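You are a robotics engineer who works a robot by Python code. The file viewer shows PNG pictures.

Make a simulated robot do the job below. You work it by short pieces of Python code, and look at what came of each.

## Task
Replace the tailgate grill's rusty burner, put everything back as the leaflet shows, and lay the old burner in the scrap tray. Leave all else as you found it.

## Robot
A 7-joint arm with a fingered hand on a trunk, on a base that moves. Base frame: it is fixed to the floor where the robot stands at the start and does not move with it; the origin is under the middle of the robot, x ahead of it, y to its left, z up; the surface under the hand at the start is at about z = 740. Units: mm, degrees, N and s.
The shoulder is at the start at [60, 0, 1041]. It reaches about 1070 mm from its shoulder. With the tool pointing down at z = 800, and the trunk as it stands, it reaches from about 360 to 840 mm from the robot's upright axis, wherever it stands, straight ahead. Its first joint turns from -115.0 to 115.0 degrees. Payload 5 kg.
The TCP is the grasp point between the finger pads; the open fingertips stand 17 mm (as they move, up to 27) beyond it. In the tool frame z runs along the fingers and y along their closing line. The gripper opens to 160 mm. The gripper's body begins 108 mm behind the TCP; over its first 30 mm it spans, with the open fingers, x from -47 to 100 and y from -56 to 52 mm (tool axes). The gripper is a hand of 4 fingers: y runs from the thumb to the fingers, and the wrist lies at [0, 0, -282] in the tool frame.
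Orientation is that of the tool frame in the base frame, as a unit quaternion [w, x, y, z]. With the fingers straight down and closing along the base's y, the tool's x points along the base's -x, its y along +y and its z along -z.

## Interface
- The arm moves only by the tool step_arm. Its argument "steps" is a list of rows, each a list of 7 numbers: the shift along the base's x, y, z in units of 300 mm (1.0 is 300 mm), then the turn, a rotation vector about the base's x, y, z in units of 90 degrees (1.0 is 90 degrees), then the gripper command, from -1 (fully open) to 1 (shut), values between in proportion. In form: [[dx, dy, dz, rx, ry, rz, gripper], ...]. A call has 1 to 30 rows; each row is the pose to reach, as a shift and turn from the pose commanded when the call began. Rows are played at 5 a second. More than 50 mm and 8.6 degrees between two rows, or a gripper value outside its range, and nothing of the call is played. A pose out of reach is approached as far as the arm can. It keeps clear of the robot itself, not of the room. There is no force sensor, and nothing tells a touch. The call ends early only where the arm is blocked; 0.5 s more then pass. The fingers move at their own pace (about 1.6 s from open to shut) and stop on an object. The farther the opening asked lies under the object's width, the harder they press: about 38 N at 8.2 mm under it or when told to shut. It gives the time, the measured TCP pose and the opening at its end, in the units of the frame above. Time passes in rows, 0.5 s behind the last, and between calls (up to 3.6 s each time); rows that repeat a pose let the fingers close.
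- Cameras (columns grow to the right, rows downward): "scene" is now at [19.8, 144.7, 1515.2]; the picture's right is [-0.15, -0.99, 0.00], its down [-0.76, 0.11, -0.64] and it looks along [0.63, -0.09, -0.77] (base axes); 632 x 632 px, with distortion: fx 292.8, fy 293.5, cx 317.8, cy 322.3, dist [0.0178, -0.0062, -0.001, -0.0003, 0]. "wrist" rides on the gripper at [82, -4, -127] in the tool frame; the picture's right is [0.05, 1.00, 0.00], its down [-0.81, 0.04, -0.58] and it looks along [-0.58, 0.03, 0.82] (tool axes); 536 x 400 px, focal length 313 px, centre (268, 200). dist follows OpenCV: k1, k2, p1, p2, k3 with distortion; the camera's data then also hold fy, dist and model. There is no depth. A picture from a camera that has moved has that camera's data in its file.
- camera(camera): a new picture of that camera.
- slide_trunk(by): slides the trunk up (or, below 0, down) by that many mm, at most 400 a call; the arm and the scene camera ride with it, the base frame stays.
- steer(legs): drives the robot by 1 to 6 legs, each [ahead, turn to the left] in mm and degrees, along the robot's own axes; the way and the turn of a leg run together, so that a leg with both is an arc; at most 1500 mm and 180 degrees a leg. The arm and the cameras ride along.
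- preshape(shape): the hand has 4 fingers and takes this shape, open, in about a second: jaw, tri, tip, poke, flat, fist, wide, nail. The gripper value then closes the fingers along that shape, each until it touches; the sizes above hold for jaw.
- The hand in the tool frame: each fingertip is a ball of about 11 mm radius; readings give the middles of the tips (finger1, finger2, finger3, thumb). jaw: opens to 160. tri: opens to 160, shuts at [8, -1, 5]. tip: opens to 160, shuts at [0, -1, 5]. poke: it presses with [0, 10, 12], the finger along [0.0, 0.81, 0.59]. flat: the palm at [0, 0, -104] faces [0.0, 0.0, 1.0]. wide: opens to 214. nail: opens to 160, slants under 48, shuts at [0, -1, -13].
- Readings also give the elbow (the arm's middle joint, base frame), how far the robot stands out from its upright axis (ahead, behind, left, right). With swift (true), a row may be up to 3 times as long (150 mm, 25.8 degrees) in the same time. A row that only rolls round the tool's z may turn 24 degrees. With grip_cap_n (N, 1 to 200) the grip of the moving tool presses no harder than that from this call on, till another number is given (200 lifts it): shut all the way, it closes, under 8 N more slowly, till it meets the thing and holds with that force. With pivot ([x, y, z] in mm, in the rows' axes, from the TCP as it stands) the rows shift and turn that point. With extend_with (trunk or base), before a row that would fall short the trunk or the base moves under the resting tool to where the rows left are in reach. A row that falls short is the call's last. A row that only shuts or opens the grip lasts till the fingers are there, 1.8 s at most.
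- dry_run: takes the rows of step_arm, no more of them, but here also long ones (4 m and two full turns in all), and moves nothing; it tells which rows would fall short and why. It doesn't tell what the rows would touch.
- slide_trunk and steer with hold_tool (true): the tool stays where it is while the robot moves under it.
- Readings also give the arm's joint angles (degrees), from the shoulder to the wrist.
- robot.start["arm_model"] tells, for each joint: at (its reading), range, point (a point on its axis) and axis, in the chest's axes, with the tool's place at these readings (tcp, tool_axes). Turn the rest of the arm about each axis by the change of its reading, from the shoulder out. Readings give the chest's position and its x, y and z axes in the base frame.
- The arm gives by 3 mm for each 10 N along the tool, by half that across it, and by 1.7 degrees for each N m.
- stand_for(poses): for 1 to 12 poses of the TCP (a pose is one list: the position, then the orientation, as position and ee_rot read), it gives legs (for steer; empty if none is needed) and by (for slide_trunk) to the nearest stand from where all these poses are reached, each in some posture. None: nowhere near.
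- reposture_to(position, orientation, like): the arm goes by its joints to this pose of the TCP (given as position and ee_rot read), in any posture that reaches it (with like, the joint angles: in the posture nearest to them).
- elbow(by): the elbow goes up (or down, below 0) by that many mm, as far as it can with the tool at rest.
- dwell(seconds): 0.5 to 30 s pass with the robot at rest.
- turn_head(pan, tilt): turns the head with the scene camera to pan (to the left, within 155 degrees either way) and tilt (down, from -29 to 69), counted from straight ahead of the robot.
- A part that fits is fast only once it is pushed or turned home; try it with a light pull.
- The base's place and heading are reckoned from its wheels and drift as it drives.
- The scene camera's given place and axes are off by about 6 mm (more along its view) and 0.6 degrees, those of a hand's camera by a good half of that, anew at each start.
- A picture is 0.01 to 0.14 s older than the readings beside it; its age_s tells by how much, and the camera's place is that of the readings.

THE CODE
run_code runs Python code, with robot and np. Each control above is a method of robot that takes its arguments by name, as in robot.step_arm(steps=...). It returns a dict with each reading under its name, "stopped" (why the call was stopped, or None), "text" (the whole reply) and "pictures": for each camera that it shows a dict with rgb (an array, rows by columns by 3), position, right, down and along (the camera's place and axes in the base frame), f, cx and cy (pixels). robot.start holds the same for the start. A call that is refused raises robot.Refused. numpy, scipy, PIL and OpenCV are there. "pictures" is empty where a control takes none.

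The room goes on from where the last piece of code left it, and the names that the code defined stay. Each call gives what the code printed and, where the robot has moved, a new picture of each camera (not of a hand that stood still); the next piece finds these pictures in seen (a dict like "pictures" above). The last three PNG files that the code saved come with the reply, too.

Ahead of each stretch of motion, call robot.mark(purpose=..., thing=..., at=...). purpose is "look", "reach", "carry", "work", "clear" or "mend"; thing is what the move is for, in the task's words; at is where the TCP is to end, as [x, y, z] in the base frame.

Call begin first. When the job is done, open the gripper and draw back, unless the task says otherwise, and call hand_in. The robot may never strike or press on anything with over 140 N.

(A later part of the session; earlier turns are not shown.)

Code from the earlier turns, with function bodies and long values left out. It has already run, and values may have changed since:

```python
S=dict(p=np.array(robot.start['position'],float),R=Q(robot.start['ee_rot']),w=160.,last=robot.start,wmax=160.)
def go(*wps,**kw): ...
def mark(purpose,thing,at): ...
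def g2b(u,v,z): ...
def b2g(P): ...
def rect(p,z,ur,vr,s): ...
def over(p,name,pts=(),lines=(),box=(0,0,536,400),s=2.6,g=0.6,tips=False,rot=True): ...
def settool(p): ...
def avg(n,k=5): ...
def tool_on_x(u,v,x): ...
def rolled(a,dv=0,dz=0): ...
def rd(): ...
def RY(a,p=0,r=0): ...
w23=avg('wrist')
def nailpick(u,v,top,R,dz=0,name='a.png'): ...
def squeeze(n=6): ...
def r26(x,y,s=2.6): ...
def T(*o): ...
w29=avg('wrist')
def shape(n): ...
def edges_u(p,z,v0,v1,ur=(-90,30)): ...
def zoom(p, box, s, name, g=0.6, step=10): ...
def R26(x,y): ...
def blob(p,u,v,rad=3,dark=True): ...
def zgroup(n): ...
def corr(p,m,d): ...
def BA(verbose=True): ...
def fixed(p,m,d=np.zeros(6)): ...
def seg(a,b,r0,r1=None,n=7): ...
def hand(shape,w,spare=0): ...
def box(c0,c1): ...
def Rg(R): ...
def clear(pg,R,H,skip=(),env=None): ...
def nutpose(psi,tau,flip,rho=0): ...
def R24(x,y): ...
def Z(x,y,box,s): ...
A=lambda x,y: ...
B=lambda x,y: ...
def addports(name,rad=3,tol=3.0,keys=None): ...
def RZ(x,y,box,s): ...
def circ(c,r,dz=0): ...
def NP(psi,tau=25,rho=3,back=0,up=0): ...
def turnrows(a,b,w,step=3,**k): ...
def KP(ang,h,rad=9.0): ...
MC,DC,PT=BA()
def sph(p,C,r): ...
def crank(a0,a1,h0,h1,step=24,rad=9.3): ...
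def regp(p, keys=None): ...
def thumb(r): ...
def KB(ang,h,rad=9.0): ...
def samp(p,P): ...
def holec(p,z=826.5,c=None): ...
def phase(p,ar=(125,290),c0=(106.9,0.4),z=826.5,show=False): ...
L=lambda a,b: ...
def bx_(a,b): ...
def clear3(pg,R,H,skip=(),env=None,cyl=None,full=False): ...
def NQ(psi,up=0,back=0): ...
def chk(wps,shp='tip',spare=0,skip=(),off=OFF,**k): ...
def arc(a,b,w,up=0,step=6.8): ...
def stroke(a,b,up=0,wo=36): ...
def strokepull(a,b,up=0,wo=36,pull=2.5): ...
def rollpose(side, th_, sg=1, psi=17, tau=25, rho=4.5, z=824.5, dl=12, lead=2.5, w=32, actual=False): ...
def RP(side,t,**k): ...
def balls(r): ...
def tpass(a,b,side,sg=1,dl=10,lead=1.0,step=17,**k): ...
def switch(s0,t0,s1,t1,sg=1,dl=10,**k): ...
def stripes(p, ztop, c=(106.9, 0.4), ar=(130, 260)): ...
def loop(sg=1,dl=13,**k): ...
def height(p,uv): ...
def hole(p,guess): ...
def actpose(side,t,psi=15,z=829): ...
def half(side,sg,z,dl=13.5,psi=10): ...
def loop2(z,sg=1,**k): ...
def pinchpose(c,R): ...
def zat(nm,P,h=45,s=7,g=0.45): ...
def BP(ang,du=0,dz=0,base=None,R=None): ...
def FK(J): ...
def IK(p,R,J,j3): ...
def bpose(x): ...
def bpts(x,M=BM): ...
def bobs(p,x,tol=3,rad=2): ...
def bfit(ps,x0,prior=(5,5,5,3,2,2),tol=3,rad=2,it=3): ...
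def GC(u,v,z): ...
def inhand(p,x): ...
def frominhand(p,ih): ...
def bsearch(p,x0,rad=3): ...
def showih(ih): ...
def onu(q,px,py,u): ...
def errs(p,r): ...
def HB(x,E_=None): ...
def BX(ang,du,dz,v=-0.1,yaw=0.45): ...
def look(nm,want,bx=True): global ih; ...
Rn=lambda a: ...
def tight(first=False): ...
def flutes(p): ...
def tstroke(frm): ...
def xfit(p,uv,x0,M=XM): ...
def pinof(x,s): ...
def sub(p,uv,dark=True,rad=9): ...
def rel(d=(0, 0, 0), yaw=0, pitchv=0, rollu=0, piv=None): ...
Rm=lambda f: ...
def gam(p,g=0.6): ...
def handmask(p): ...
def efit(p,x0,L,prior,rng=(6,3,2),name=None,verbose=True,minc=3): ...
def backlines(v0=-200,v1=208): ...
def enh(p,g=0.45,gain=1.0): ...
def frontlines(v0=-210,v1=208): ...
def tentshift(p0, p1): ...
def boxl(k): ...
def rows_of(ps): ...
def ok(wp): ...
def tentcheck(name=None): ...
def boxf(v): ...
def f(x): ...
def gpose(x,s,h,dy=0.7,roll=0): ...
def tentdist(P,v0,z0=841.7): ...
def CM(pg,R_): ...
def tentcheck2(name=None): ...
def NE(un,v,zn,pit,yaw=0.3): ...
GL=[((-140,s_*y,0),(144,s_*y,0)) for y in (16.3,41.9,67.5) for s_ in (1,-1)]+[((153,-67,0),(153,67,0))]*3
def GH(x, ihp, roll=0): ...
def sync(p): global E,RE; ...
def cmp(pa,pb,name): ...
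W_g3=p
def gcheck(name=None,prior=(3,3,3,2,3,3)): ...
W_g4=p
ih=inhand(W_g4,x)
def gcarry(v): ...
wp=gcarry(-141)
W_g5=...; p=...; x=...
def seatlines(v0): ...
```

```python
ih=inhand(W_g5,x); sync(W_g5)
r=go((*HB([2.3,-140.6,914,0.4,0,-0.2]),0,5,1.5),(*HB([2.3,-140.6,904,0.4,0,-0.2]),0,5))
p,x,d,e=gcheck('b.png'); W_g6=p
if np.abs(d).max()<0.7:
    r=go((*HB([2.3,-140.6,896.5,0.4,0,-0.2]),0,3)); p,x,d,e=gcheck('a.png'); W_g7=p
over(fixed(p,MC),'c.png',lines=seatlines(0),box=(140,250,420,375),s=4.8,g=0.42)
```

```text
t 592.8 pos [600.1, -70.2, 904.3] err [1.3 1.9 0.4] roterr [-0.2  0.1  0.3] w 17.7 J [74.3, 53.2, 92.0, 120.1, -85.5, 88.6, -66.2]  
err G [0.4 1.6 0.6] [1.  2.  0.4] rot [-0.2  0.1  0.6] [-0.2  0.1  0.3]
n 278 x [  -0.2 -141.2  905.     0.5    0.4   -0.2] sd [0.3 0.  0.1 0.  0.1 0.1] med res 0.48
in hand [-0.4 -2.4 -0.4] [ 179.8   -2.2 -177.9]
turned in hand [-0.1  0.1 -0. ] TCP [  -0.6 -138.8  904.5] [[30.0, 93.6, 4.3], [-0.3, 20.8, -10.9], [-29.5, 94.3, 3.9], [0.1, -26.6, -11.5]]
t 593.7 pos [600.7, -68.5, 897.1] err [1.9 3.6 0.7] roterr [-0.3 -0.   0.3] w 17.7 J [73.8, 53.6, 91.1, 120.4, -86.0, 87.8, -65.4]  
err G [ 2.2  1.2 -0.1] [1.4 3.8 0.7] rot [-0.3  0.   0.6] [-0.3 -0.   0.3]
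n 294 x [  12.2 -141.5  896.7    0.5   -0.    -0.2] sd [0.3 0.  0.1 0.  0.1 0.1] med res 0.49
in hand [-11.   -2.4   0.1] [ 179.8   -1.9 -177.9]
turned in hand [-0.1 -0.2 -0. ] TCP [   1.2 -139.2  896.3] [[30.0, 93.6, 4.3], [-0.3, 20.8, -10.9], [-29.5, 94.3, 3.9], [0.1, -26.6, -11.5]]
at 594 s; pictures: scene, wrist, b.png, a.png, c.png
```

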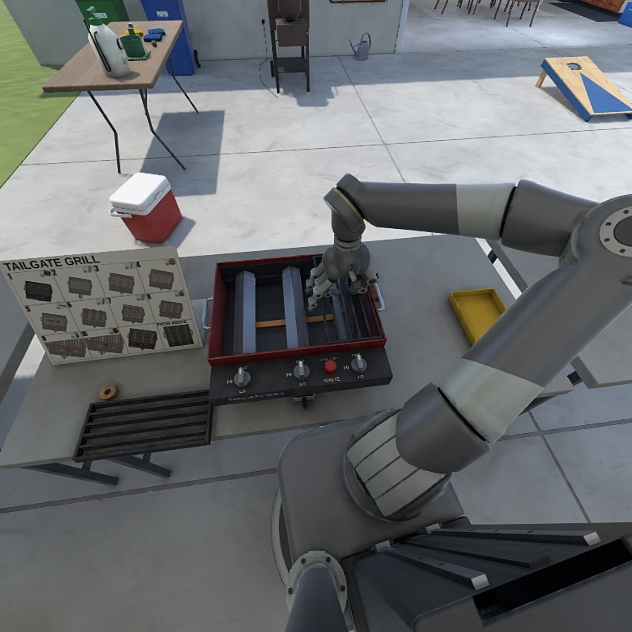

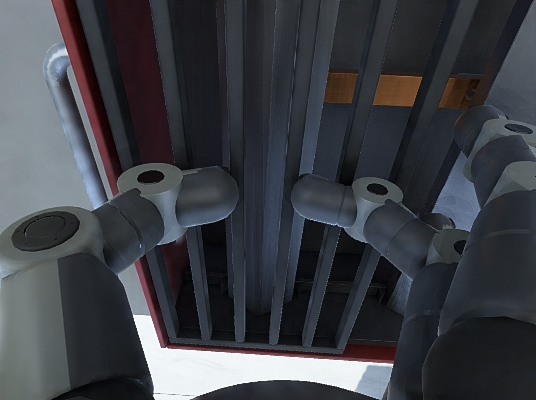

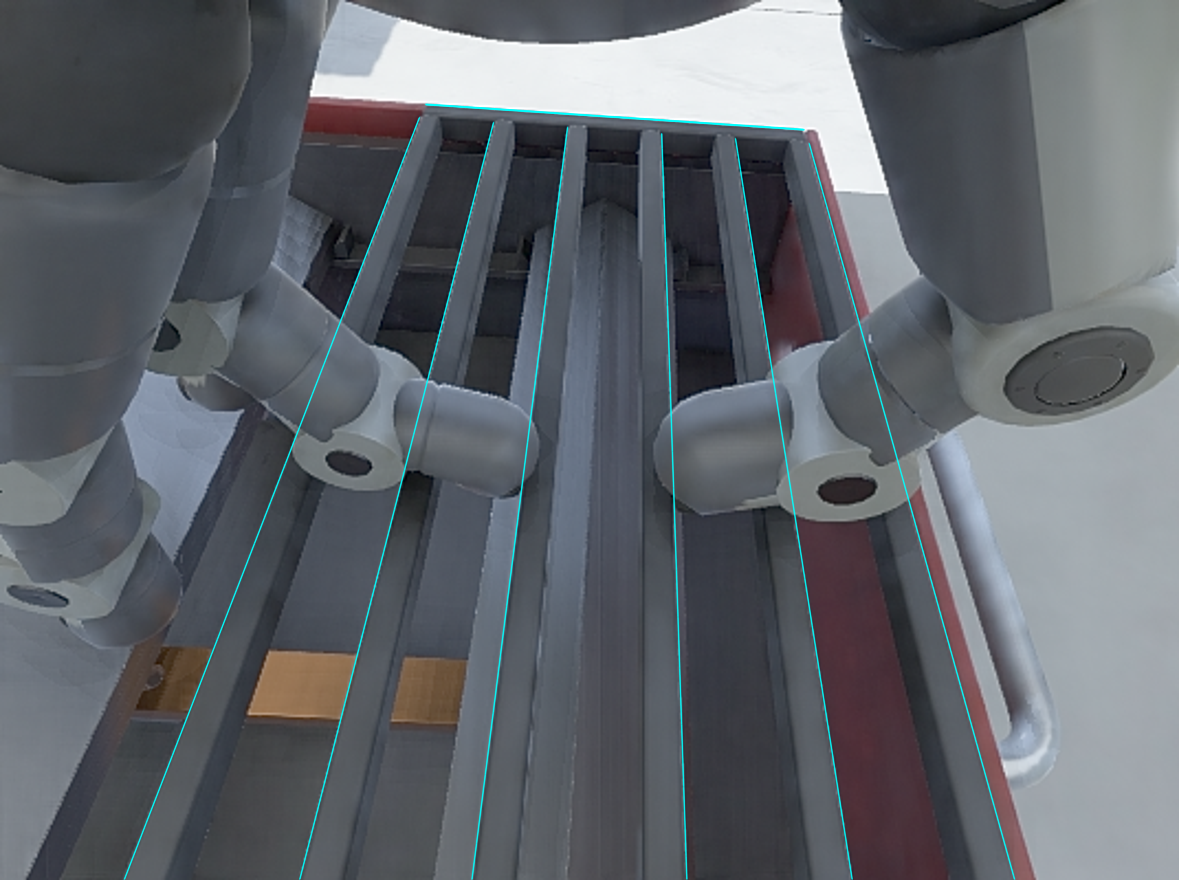

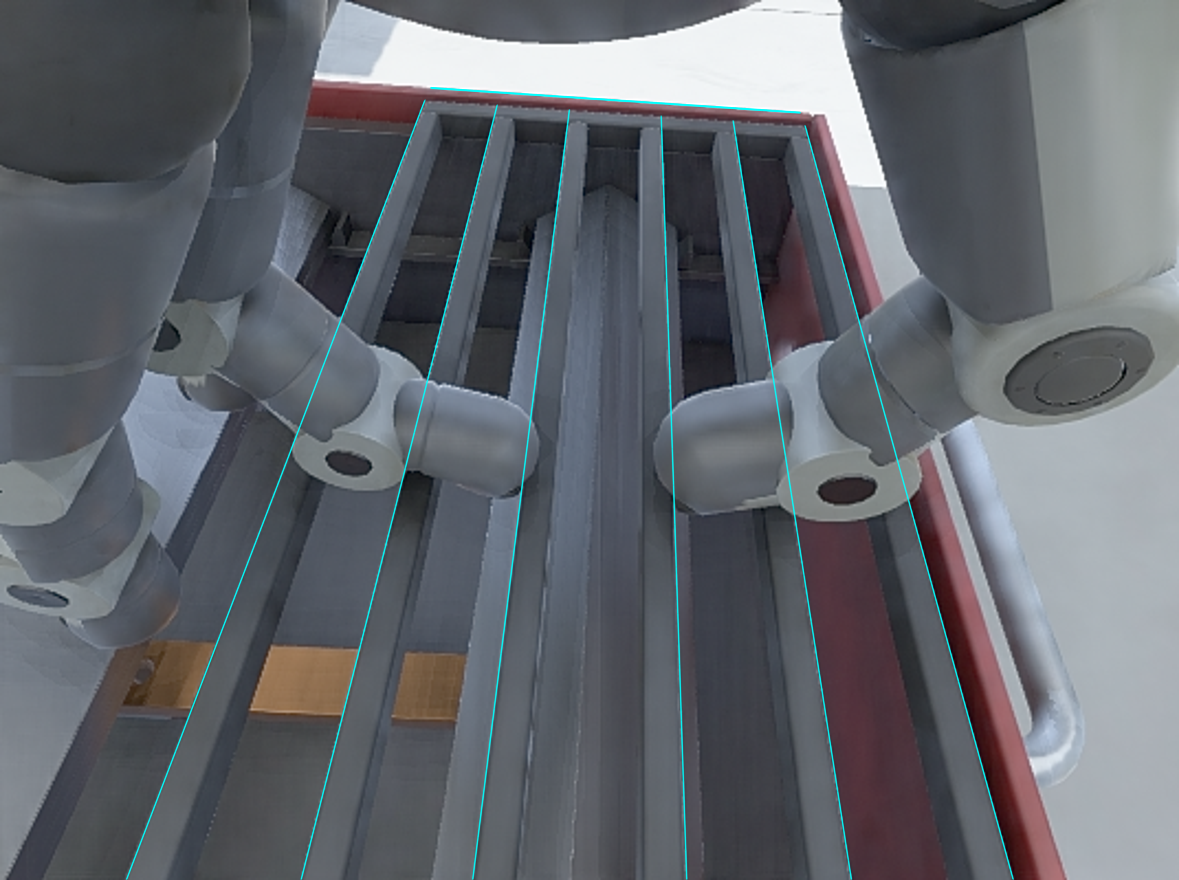

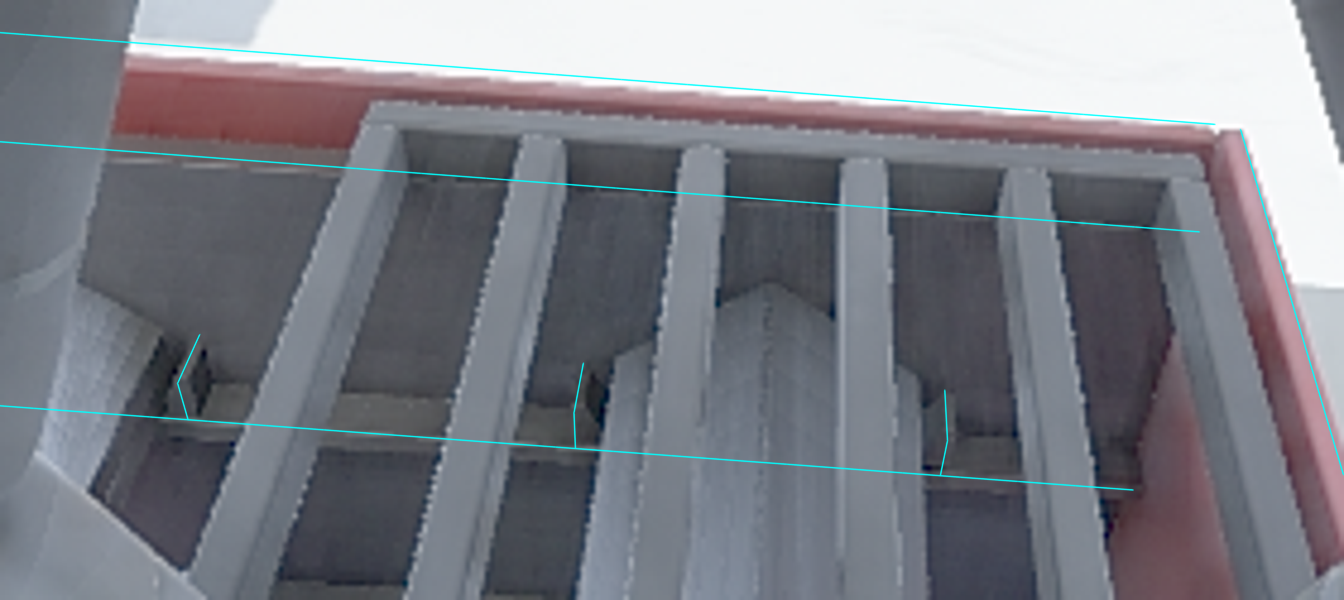

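```python
mark('clear','right grate',g2b(0,-139,925))
r=go((None,None,24),(None,None,36),(*rel((0,0,8)),38,8))
p=avg('wrist',4); W_g8=p; x=efit(p,[1.5,-141.3,897,0.4,0,0],GL,np.array([2,3,3,2,1,1.5]),rng=(2.5,2),name='b.png'); print(r['fingertips'])
if abs(x[2]-897)<1.8 and abs(x[4])<0.5 and abs(x[5])<0.8:
    E=np.array([1.0,1.5,-0.3]); RE=np.array([-0.1,-0.3,0.2])
    XG=[-239,398.8,758.8,90,0,0]
    wp=[(g2b(-10,-110,945),RY(2),38,30),(g2b(-130,165,950),RY(30),38,48),(g2b(-215,320,915),RY(68),38,45),(*GH(XG,[-0.5,-1.5,60],-0.5),38,45),(*GH(XG,[-0.5,-1.5,9],-0.5),38,26)]
    if ok(wp):
        mark('reach','middle grate',g2b(-240.5,398,755))
        r=go(*wp)
        p=avg('wrist',5); e=errs(p,r); print(r['fingertips'],b2g(p['tcp'])); W_h0=p
        x=efit(p,XG,GL,np.array([4,3,3,2,0.5,1.5]),rng=(5,3,2),name='a.png'); showih(inhand(p,x))
```

```text
t 595.6 pos [600.5, -69.4, 905.3] err [1.7 2.7 0.9] roterr [-0.3 -0.   0.3] w 36.8 J [74.2, 53.0, 91.8, 120.0, -85.3, 88.3, -66.1]  
n 295 x [   2.5 -140.4  897.5    0.4   -0.1   -0.1] sd [0.3 0.  0.1 0.  0.1 0.1] med res 0.44
[[30.0, 124.2, -15.0], [-0.4, 29.2, -11.2], [-30.3, 123.4, -14.0], [0.5, -32.4, -14.2]]
every row is in reach
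t 599.9 pos [432.6, 495.4, 769.8] err [2.2 3.4 1.7] roterr [-0.1 -0.1  0.3] w 37.4 J [-15.2, 66.4, 70.2, 99.4, -91.8, 81.0, -89.3]  
err G [1.  3.2 1.4] [1.8 3.7 1.7] rot [-0.2 -0.3  0.4] [-0.1 -0.1  0.3]
[[30.0, 124.2, -15.0], [-0.4, 29.2, -11.2], [-30.3, 123.4, -14.0], [0.5, -32.4, -14.2]] [-240.6  400.   769.5]
n 296 x [-238.9  399.3  759.9   90.1   -0.    -0.6] sd [0.  0.3 0.1 0.  0.1 0.1] med res 0.51
in hand [ 0.7 -1.6  9.6] [-179.9    0.1  179.9]
at 600 s; pictures: scene, wrist, b.png, a.png
```

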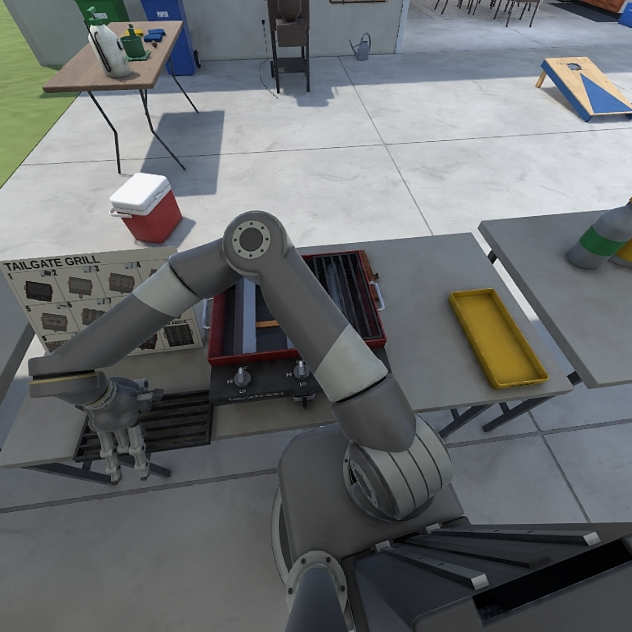

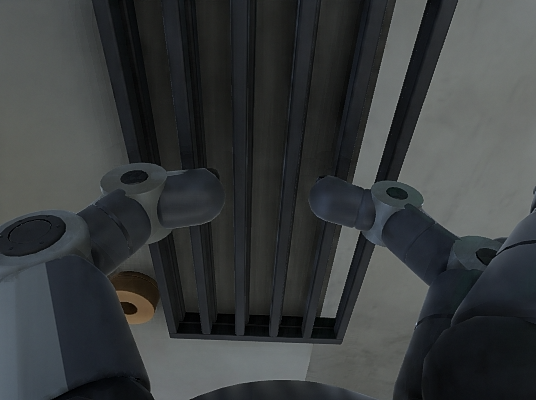

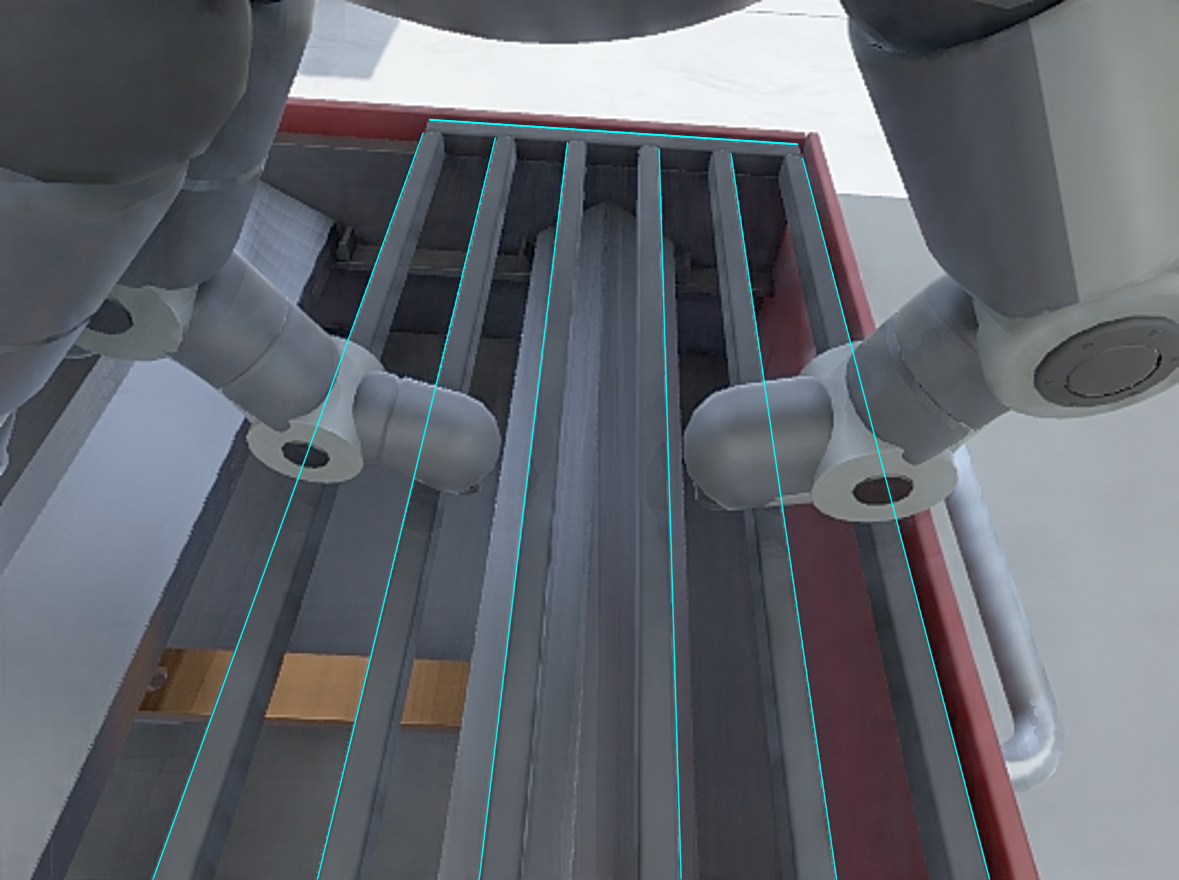

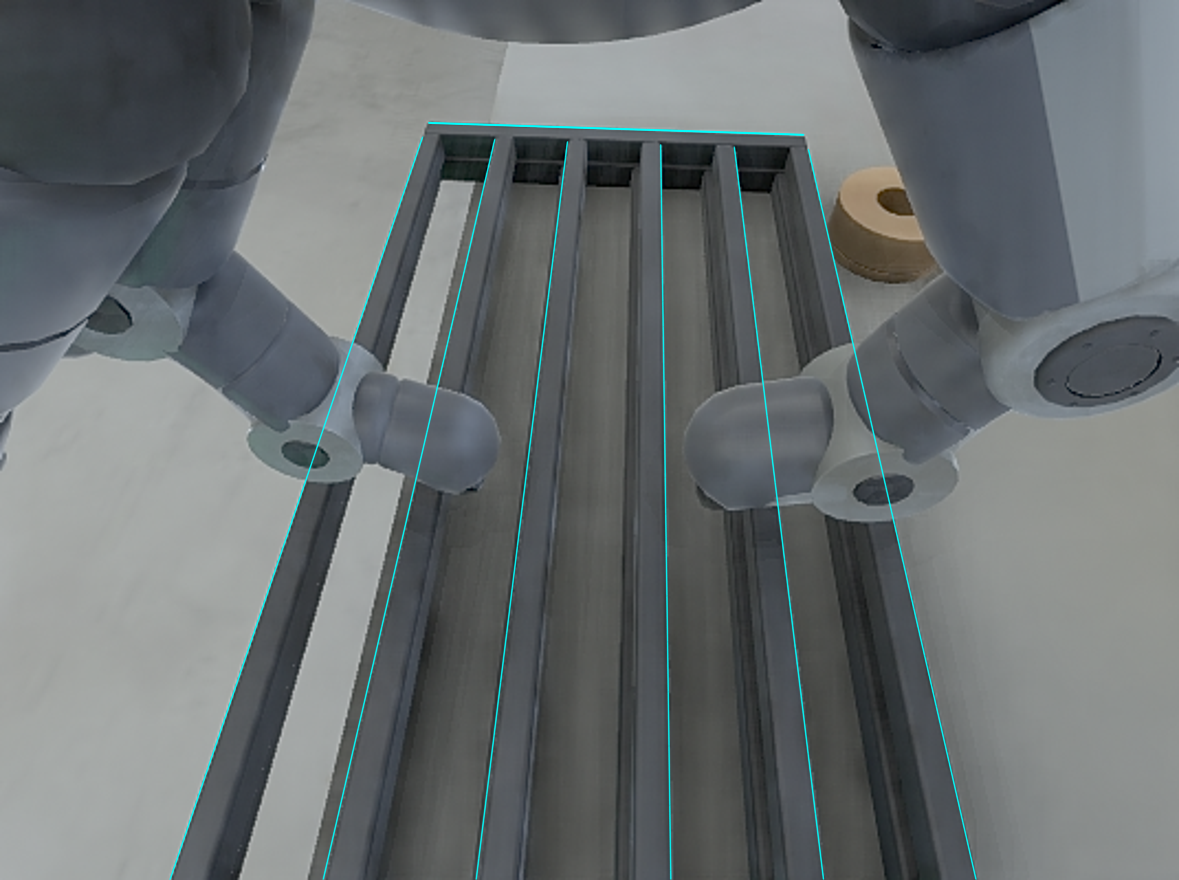

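```python
def gdown(p,x,X=0.7,Y=-1.4):
    global XG
    sync(p); XG=x.copy(); XG[4:]=0
    r=go((*GH(XG,[X,Y,-0.8],-0.5),38,4),(*GH(XG,[X,Y,-2.0],-0.5),32,1.5),(*GH(XG,[X,Y,-3.6],-0.5),28,2),(*GH(XG,[X,Y,-5.0],-0.5),28,2))
    p=avg('wrist',4); e=errs(p,r); print(r['fingertips'],b2g(p['tcp']))
    x=efit(p,XG,GL,np.array([4,3,3,2,0.5,1.5]),rng=(4,2,2)); showih(inhand(p,x))
    cmp(p,W_g3,'a.png'); return p,x
p,x=gdown(p,x); W_h1=p
```

```text
t 601.6 pos [431.7, 494.6, 755.2] err [1.  2.7 1.7] roterr [-0.  -0.2  0.3] w 26.8 J [-15.3, 68.1, 69.8, 99.6, -93.6, 80.4, -88.2]  
err G [0.4 1.9 1.8] [0.6 2.8 1.7] rot [-0.2 -0.2  0.4] [-0.  -0.2  0.2]
[[30.2, 114.2, -7.3], [-0.9, 22.4, -12.3], [-30.0, 115.3, -6.0], [-0.4, -26.8, -15.3]] [-240.8  398.7  755.4]
n 289 x [-238.8  398.6  758.9   90.1    0.2   -0.4] sd [0.  0.3 0.1 0.  0.1 0.1] med res 0.45
in hand [ 0.2 -2.1 -3.6] [ 180.    -0.1 -179.9]
at 602 s; pictures: scene, wrist, a.png
```

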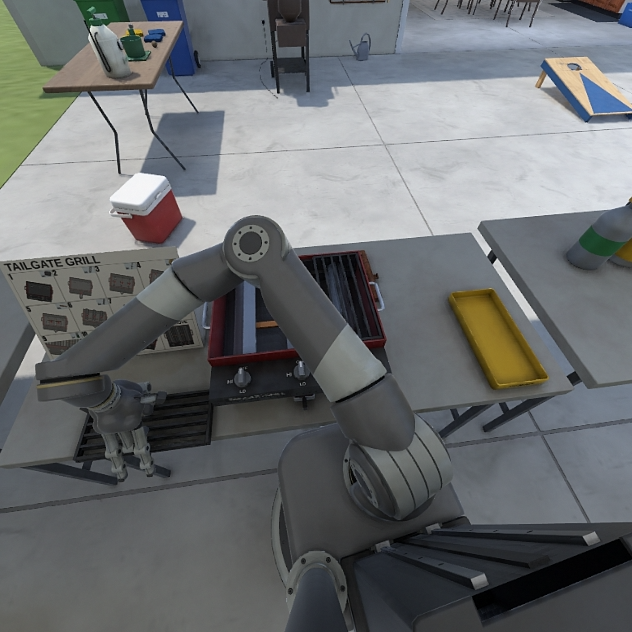

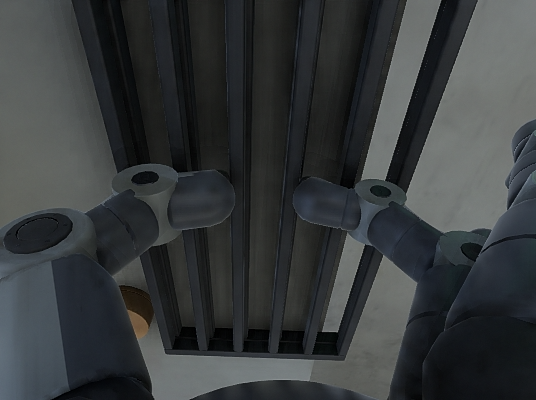

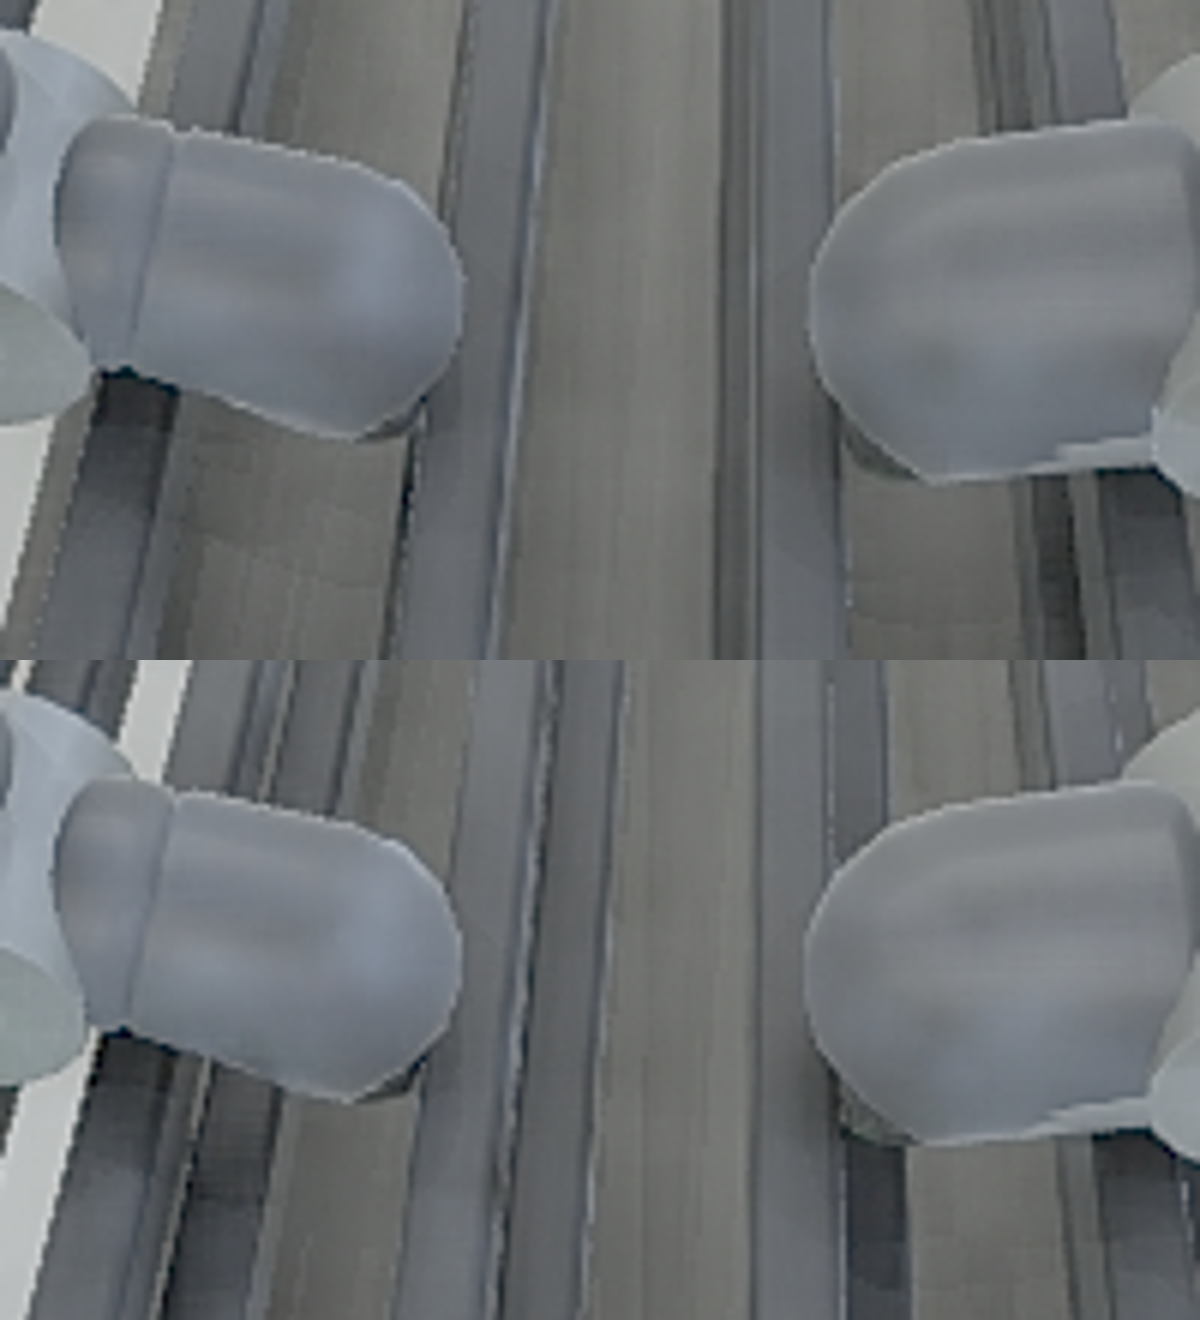

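```python
ih=inhand(W_h1,x); ih=(np.array([ih[0][0],-2.5,-1.5]),ih[1])
mark('carry','middle grate',g2b(1,1.5,897))
r=go(*[(None,None,0)]*6,(*rel((0,0,5)),0,1.7),(*rel((0,0,10)),0,2.5),(*rel((0,0,30)),0,5),grip_cap_n=200)
p,x,d,e=gcheck('a.png'); W_h2=p
```

```text
t 605.4 pos [431.1, 495.2, 782.7] err [ 0.4  3.3 -0.8] roterr [-0.3 -0.1  0.1] w 18.0 J [-14.7, 65.5, 71.3, 99.5, -91.1, 82.1, -90.0]  
err G [ 1.   2.9 -0.3] [-0.1  3.3 -0.8] rot [-0.3 -0.1  0.5] [-0.3 -0.1  0.1]
n 276 x [-236.6  399.6  784.    90.2    0.3    3.3] sd [0.  0.3 0.1 0.  0.1 0.1] med res 0.46
in hand [ 0.1 -3.6 -0.8] [ 179.9   -0.1 -176.3]
turned in hand [3.6 0.1 0.1] TCP [-240.3  399.7  783.2] [[29.6, 94.2, 5.1], [0.3, 19.8, -11.1], [-29.6, 95.3, 5.7], [-0.1, -26.6, -10.8]]
at 605 s; pictures: scene, wrist, a.png
```

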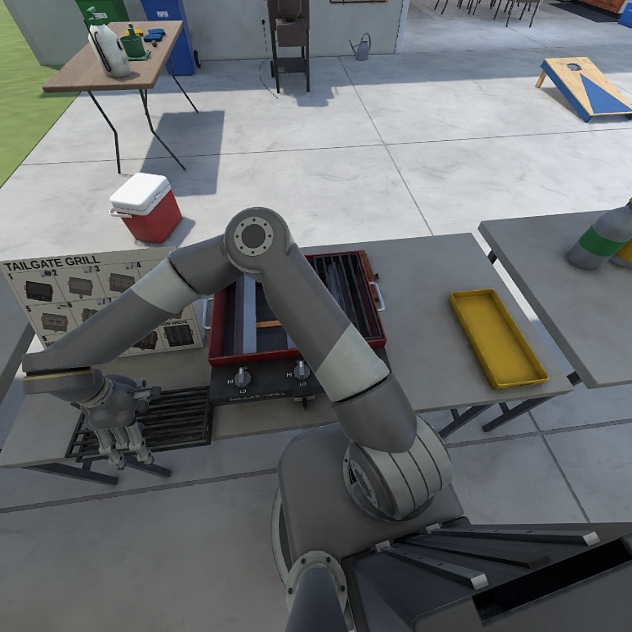

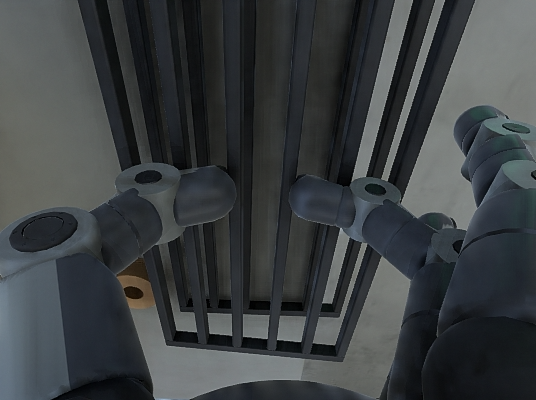

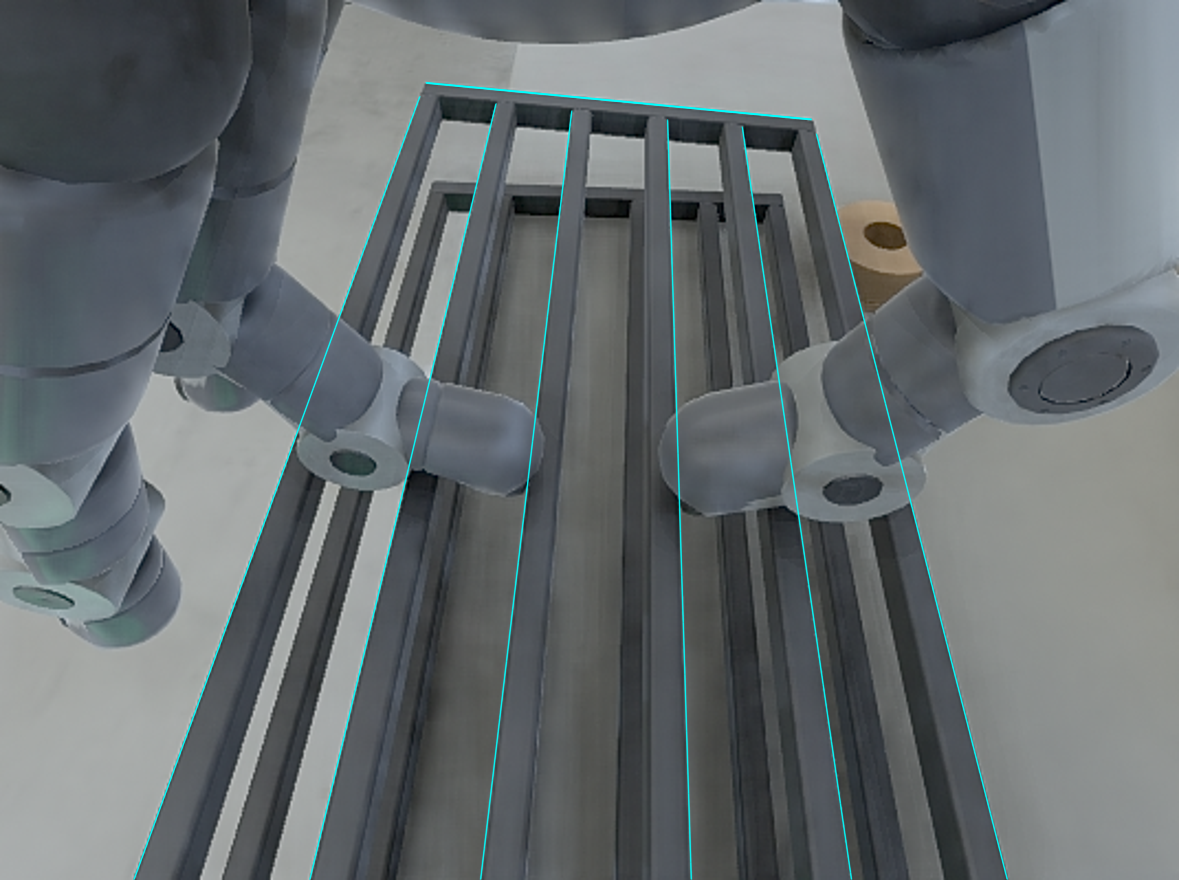

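```python
ih=inhand(W_h2,x); E=np.array([1.6,1.8,0.3]); RE=np.array([-0.3,0.0,0.4])
wp=gcarry(-0.5); wp[-1]=(*HB([1.2,-0.5,920,0.35,0,0]),0,13)
if ok(wp):
    r=go(*wp); p,x,d,e=gcheck('a.png'); W_h3=p
    over(fixed(p,MC),'b.png',lines=seatlines(0),box=(140,250,420,375),s=4.8,g=0.42)
    over(fixed(w23,MC),'c.png',lines=seatlines(0),box=(140,250,420,375),s=4.8,g=0.42)
```

```text
every row is in reach
t 611.0 pos [619.3, 70.2, 918.8] err [1.3 1.9 0.2] roterr [-0.6  0.1  0. ] w 17.1 J [51.1, 48.7, 86.5, 113.0, -80.7, 90.7, -54.3]  
err G [ 2.5  1.9 -0.1] [1.1 2.  0.2] rot [-0.6  0.2  0.3] [-0.6  0.1  0. ]
n 277 x [  0.9  -0.  919.4   0.3   0.5  -1.3] sd [0.3 0.  0.1 0.  0.1 0.1] med res 0.5
in hand [ 1.3 -3.2 -0.7] [ 179.8   -0.4 -177.2]
turned in hand [-0.9  0.3  0.1] TCP [  2.2   3.2 918.5] [[29.6, 94.2, 5.1], [0.3, 19.8, -11.1], [-29.6, 95.3, 5.7], [-0.8, -26.9, -11.7]]
at 611 s; pictures: scene, wrist, a.png, b.png, c.png
```

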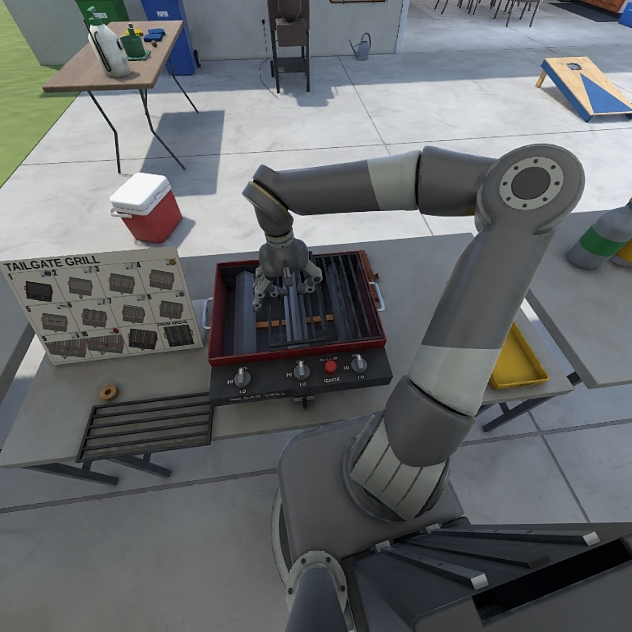

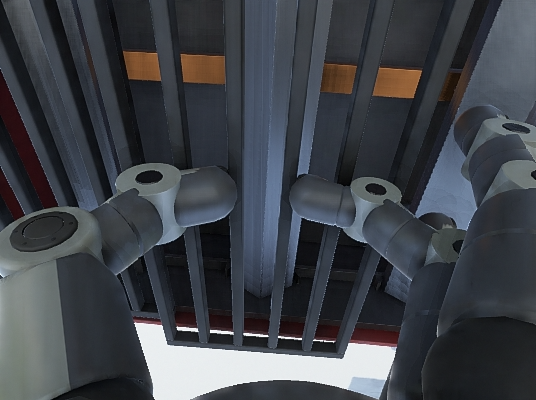

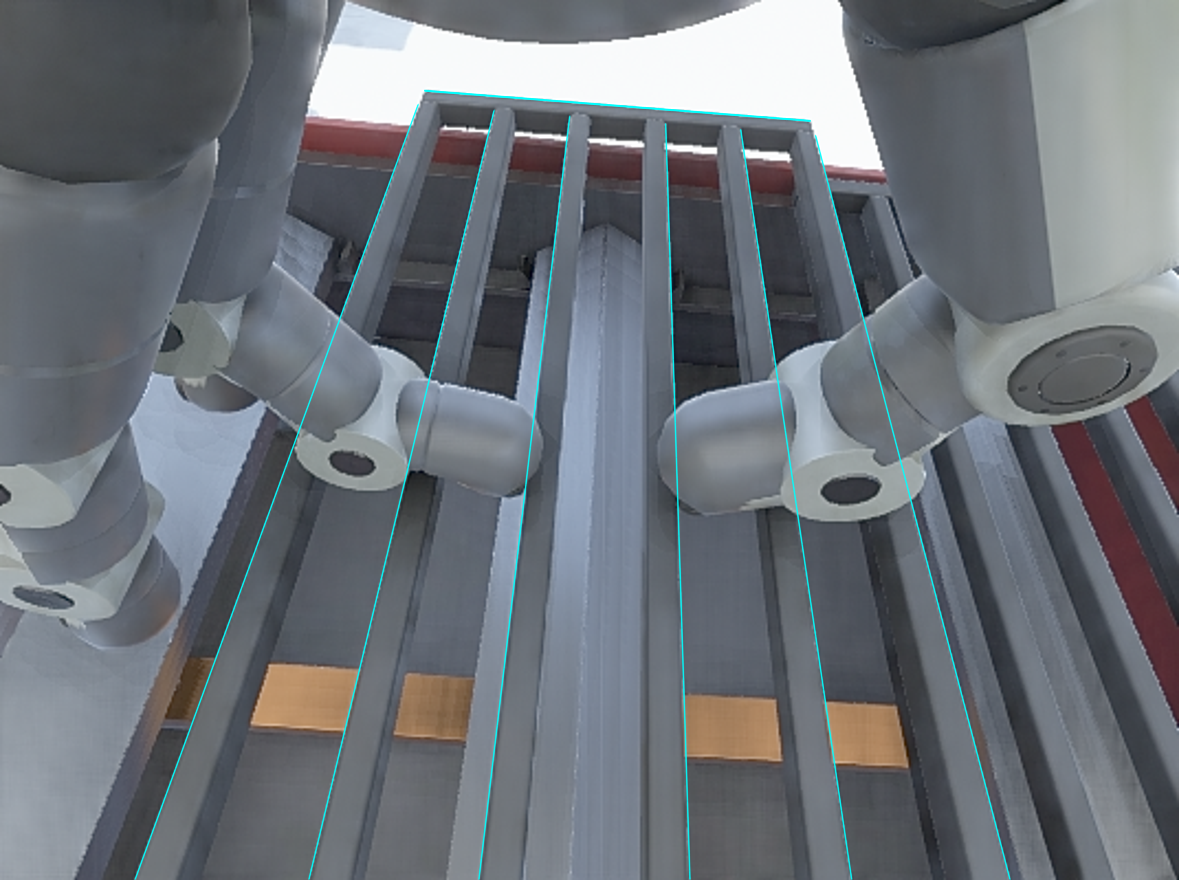

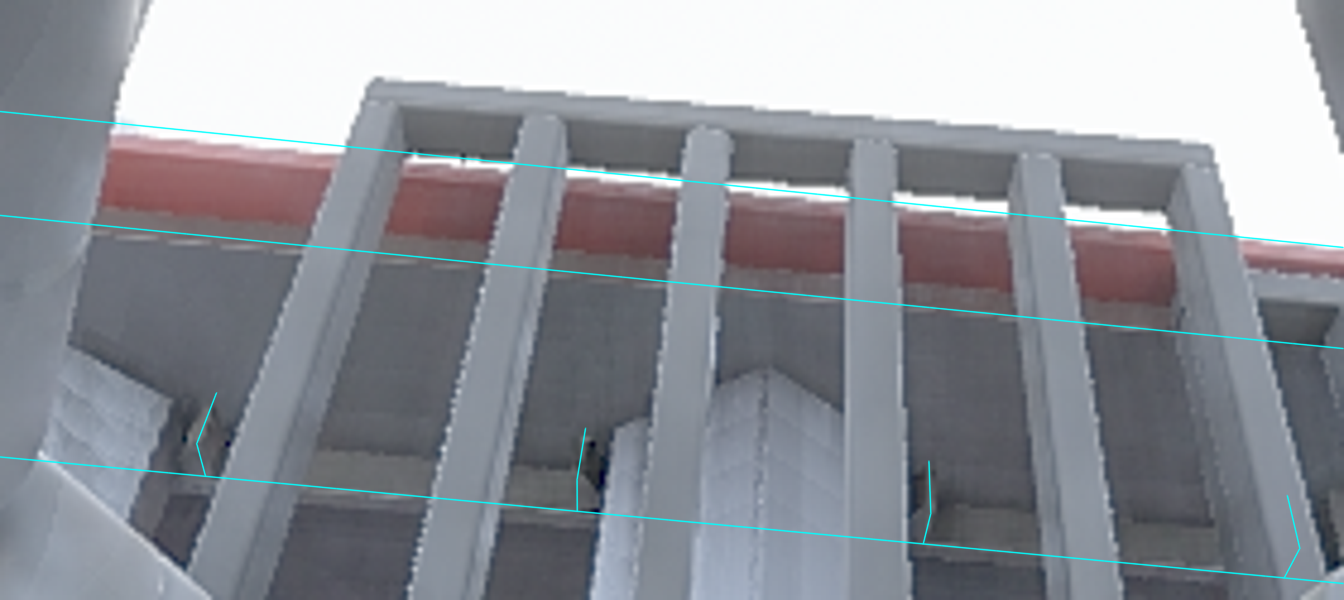

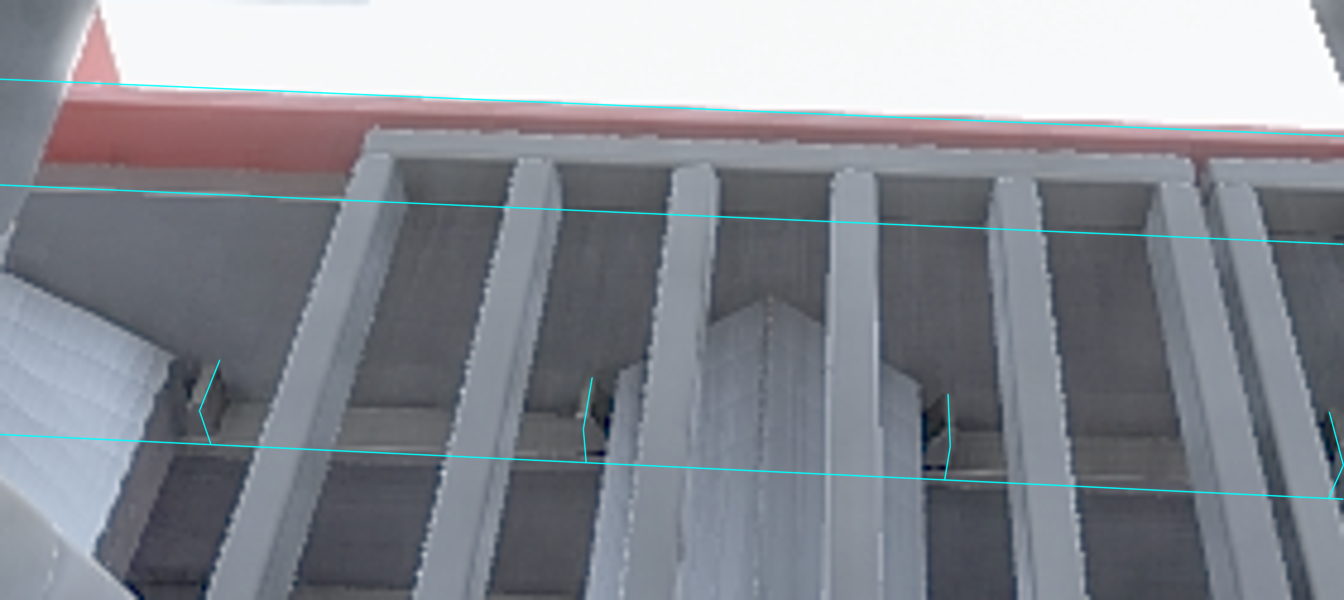

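```python
def gcheck(name=None,prior=(0.8,3,3,2,3,3),rng=(4,2.5,2)):
    p=avg('wrist',4); e=errs(p,S['last']); 
    x=efit(p,frominhand(p,ih),GL,np.array(prior,float),rng=rng,name=name); i2=inhand(p,x); showih(i2)
    d=np.degrees((ih[1].inv()*i2[1]).as_rotvec()); print('turned in hand',d.round(2), 'TCP',b2g(p['tcp']))
    return p,x,d,e
ih=inhand(W_h3,x); sync(W_h3)
r=go((*HB([1.4,-1.4,912,0.4,0,-0.2]),0,8,1.5),(*HB([1.4,-1.4,904,0.4,0,-0.2]),0,4))
p,x,d,e=gcheck('b.png'); W_h4=p
if np.abs(d).max()<0.7:
    r=go((*HB([1.4,-1.4,896.2,0.4,0,-0.2]),0,3)); p,x,d,e=gcheck('a.png',rng=(2.5,2)); W_h5=p
over(fixed(p,MC),'c.png',lines=seatlines(0),box=(140,250,420,375),s=4.8,g=0.42)
```

```text
t 612.0 pos [619.1, 68.4, 903.7] err [0.8 1.5 0.4] roterr [-0.3  0.  -0.1] w 17.2 J [52.2, 50.1, 86.1, 114.9, -81.3, 87.5, -52.1]  
err G [ 1.4  2.6 -0.4] [0.6 1.6 0.4] rot [-0.3  0.1  0.2] [-0.3  0.  -0.1]
n 278 x [ -0.1  -0.8 903.6   0.3  -0.3   0. ] sd [0.3 0.  0.1 0.  0.1 0.1] med res 0.49
in hand [ 1.6 -3.2 -0.6] [ 179.8   -0.3 -177.3]
turned in hand [-0.1 -0.1  0. ] TCP [  1.6   2.5 902.9]
t 612.9 pos [618.6, 70.1, 897.7] err [0.3 3.2 2.2] roterr [-0.3  0.  -0.1] w 17.3 J [51.7, 50.5, 85.3, 115.2, -81.6, 86.7, -51.5]  
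err G [1.6 1.5 0.5] [-0.1  3.2  2.2] rot [-0.3  0.1  0.1] [-0.3  0.  -0.1]
n 278 x [  1.   -1.7 896.8   0.3   0.   -0.1] sd [0.3 0.  0.1 0.  0.1 0.1] med res 0.48
in hand [ 0.9 -3.1 -0.7] [ 179.8   -0.6 -177.5]
turned in hand [-0.3  0.2  0. ] TCP [  1.8   1.4 896. ]
at 613 s; pictures: scene, wrist, b.png, a.png, c.png
```

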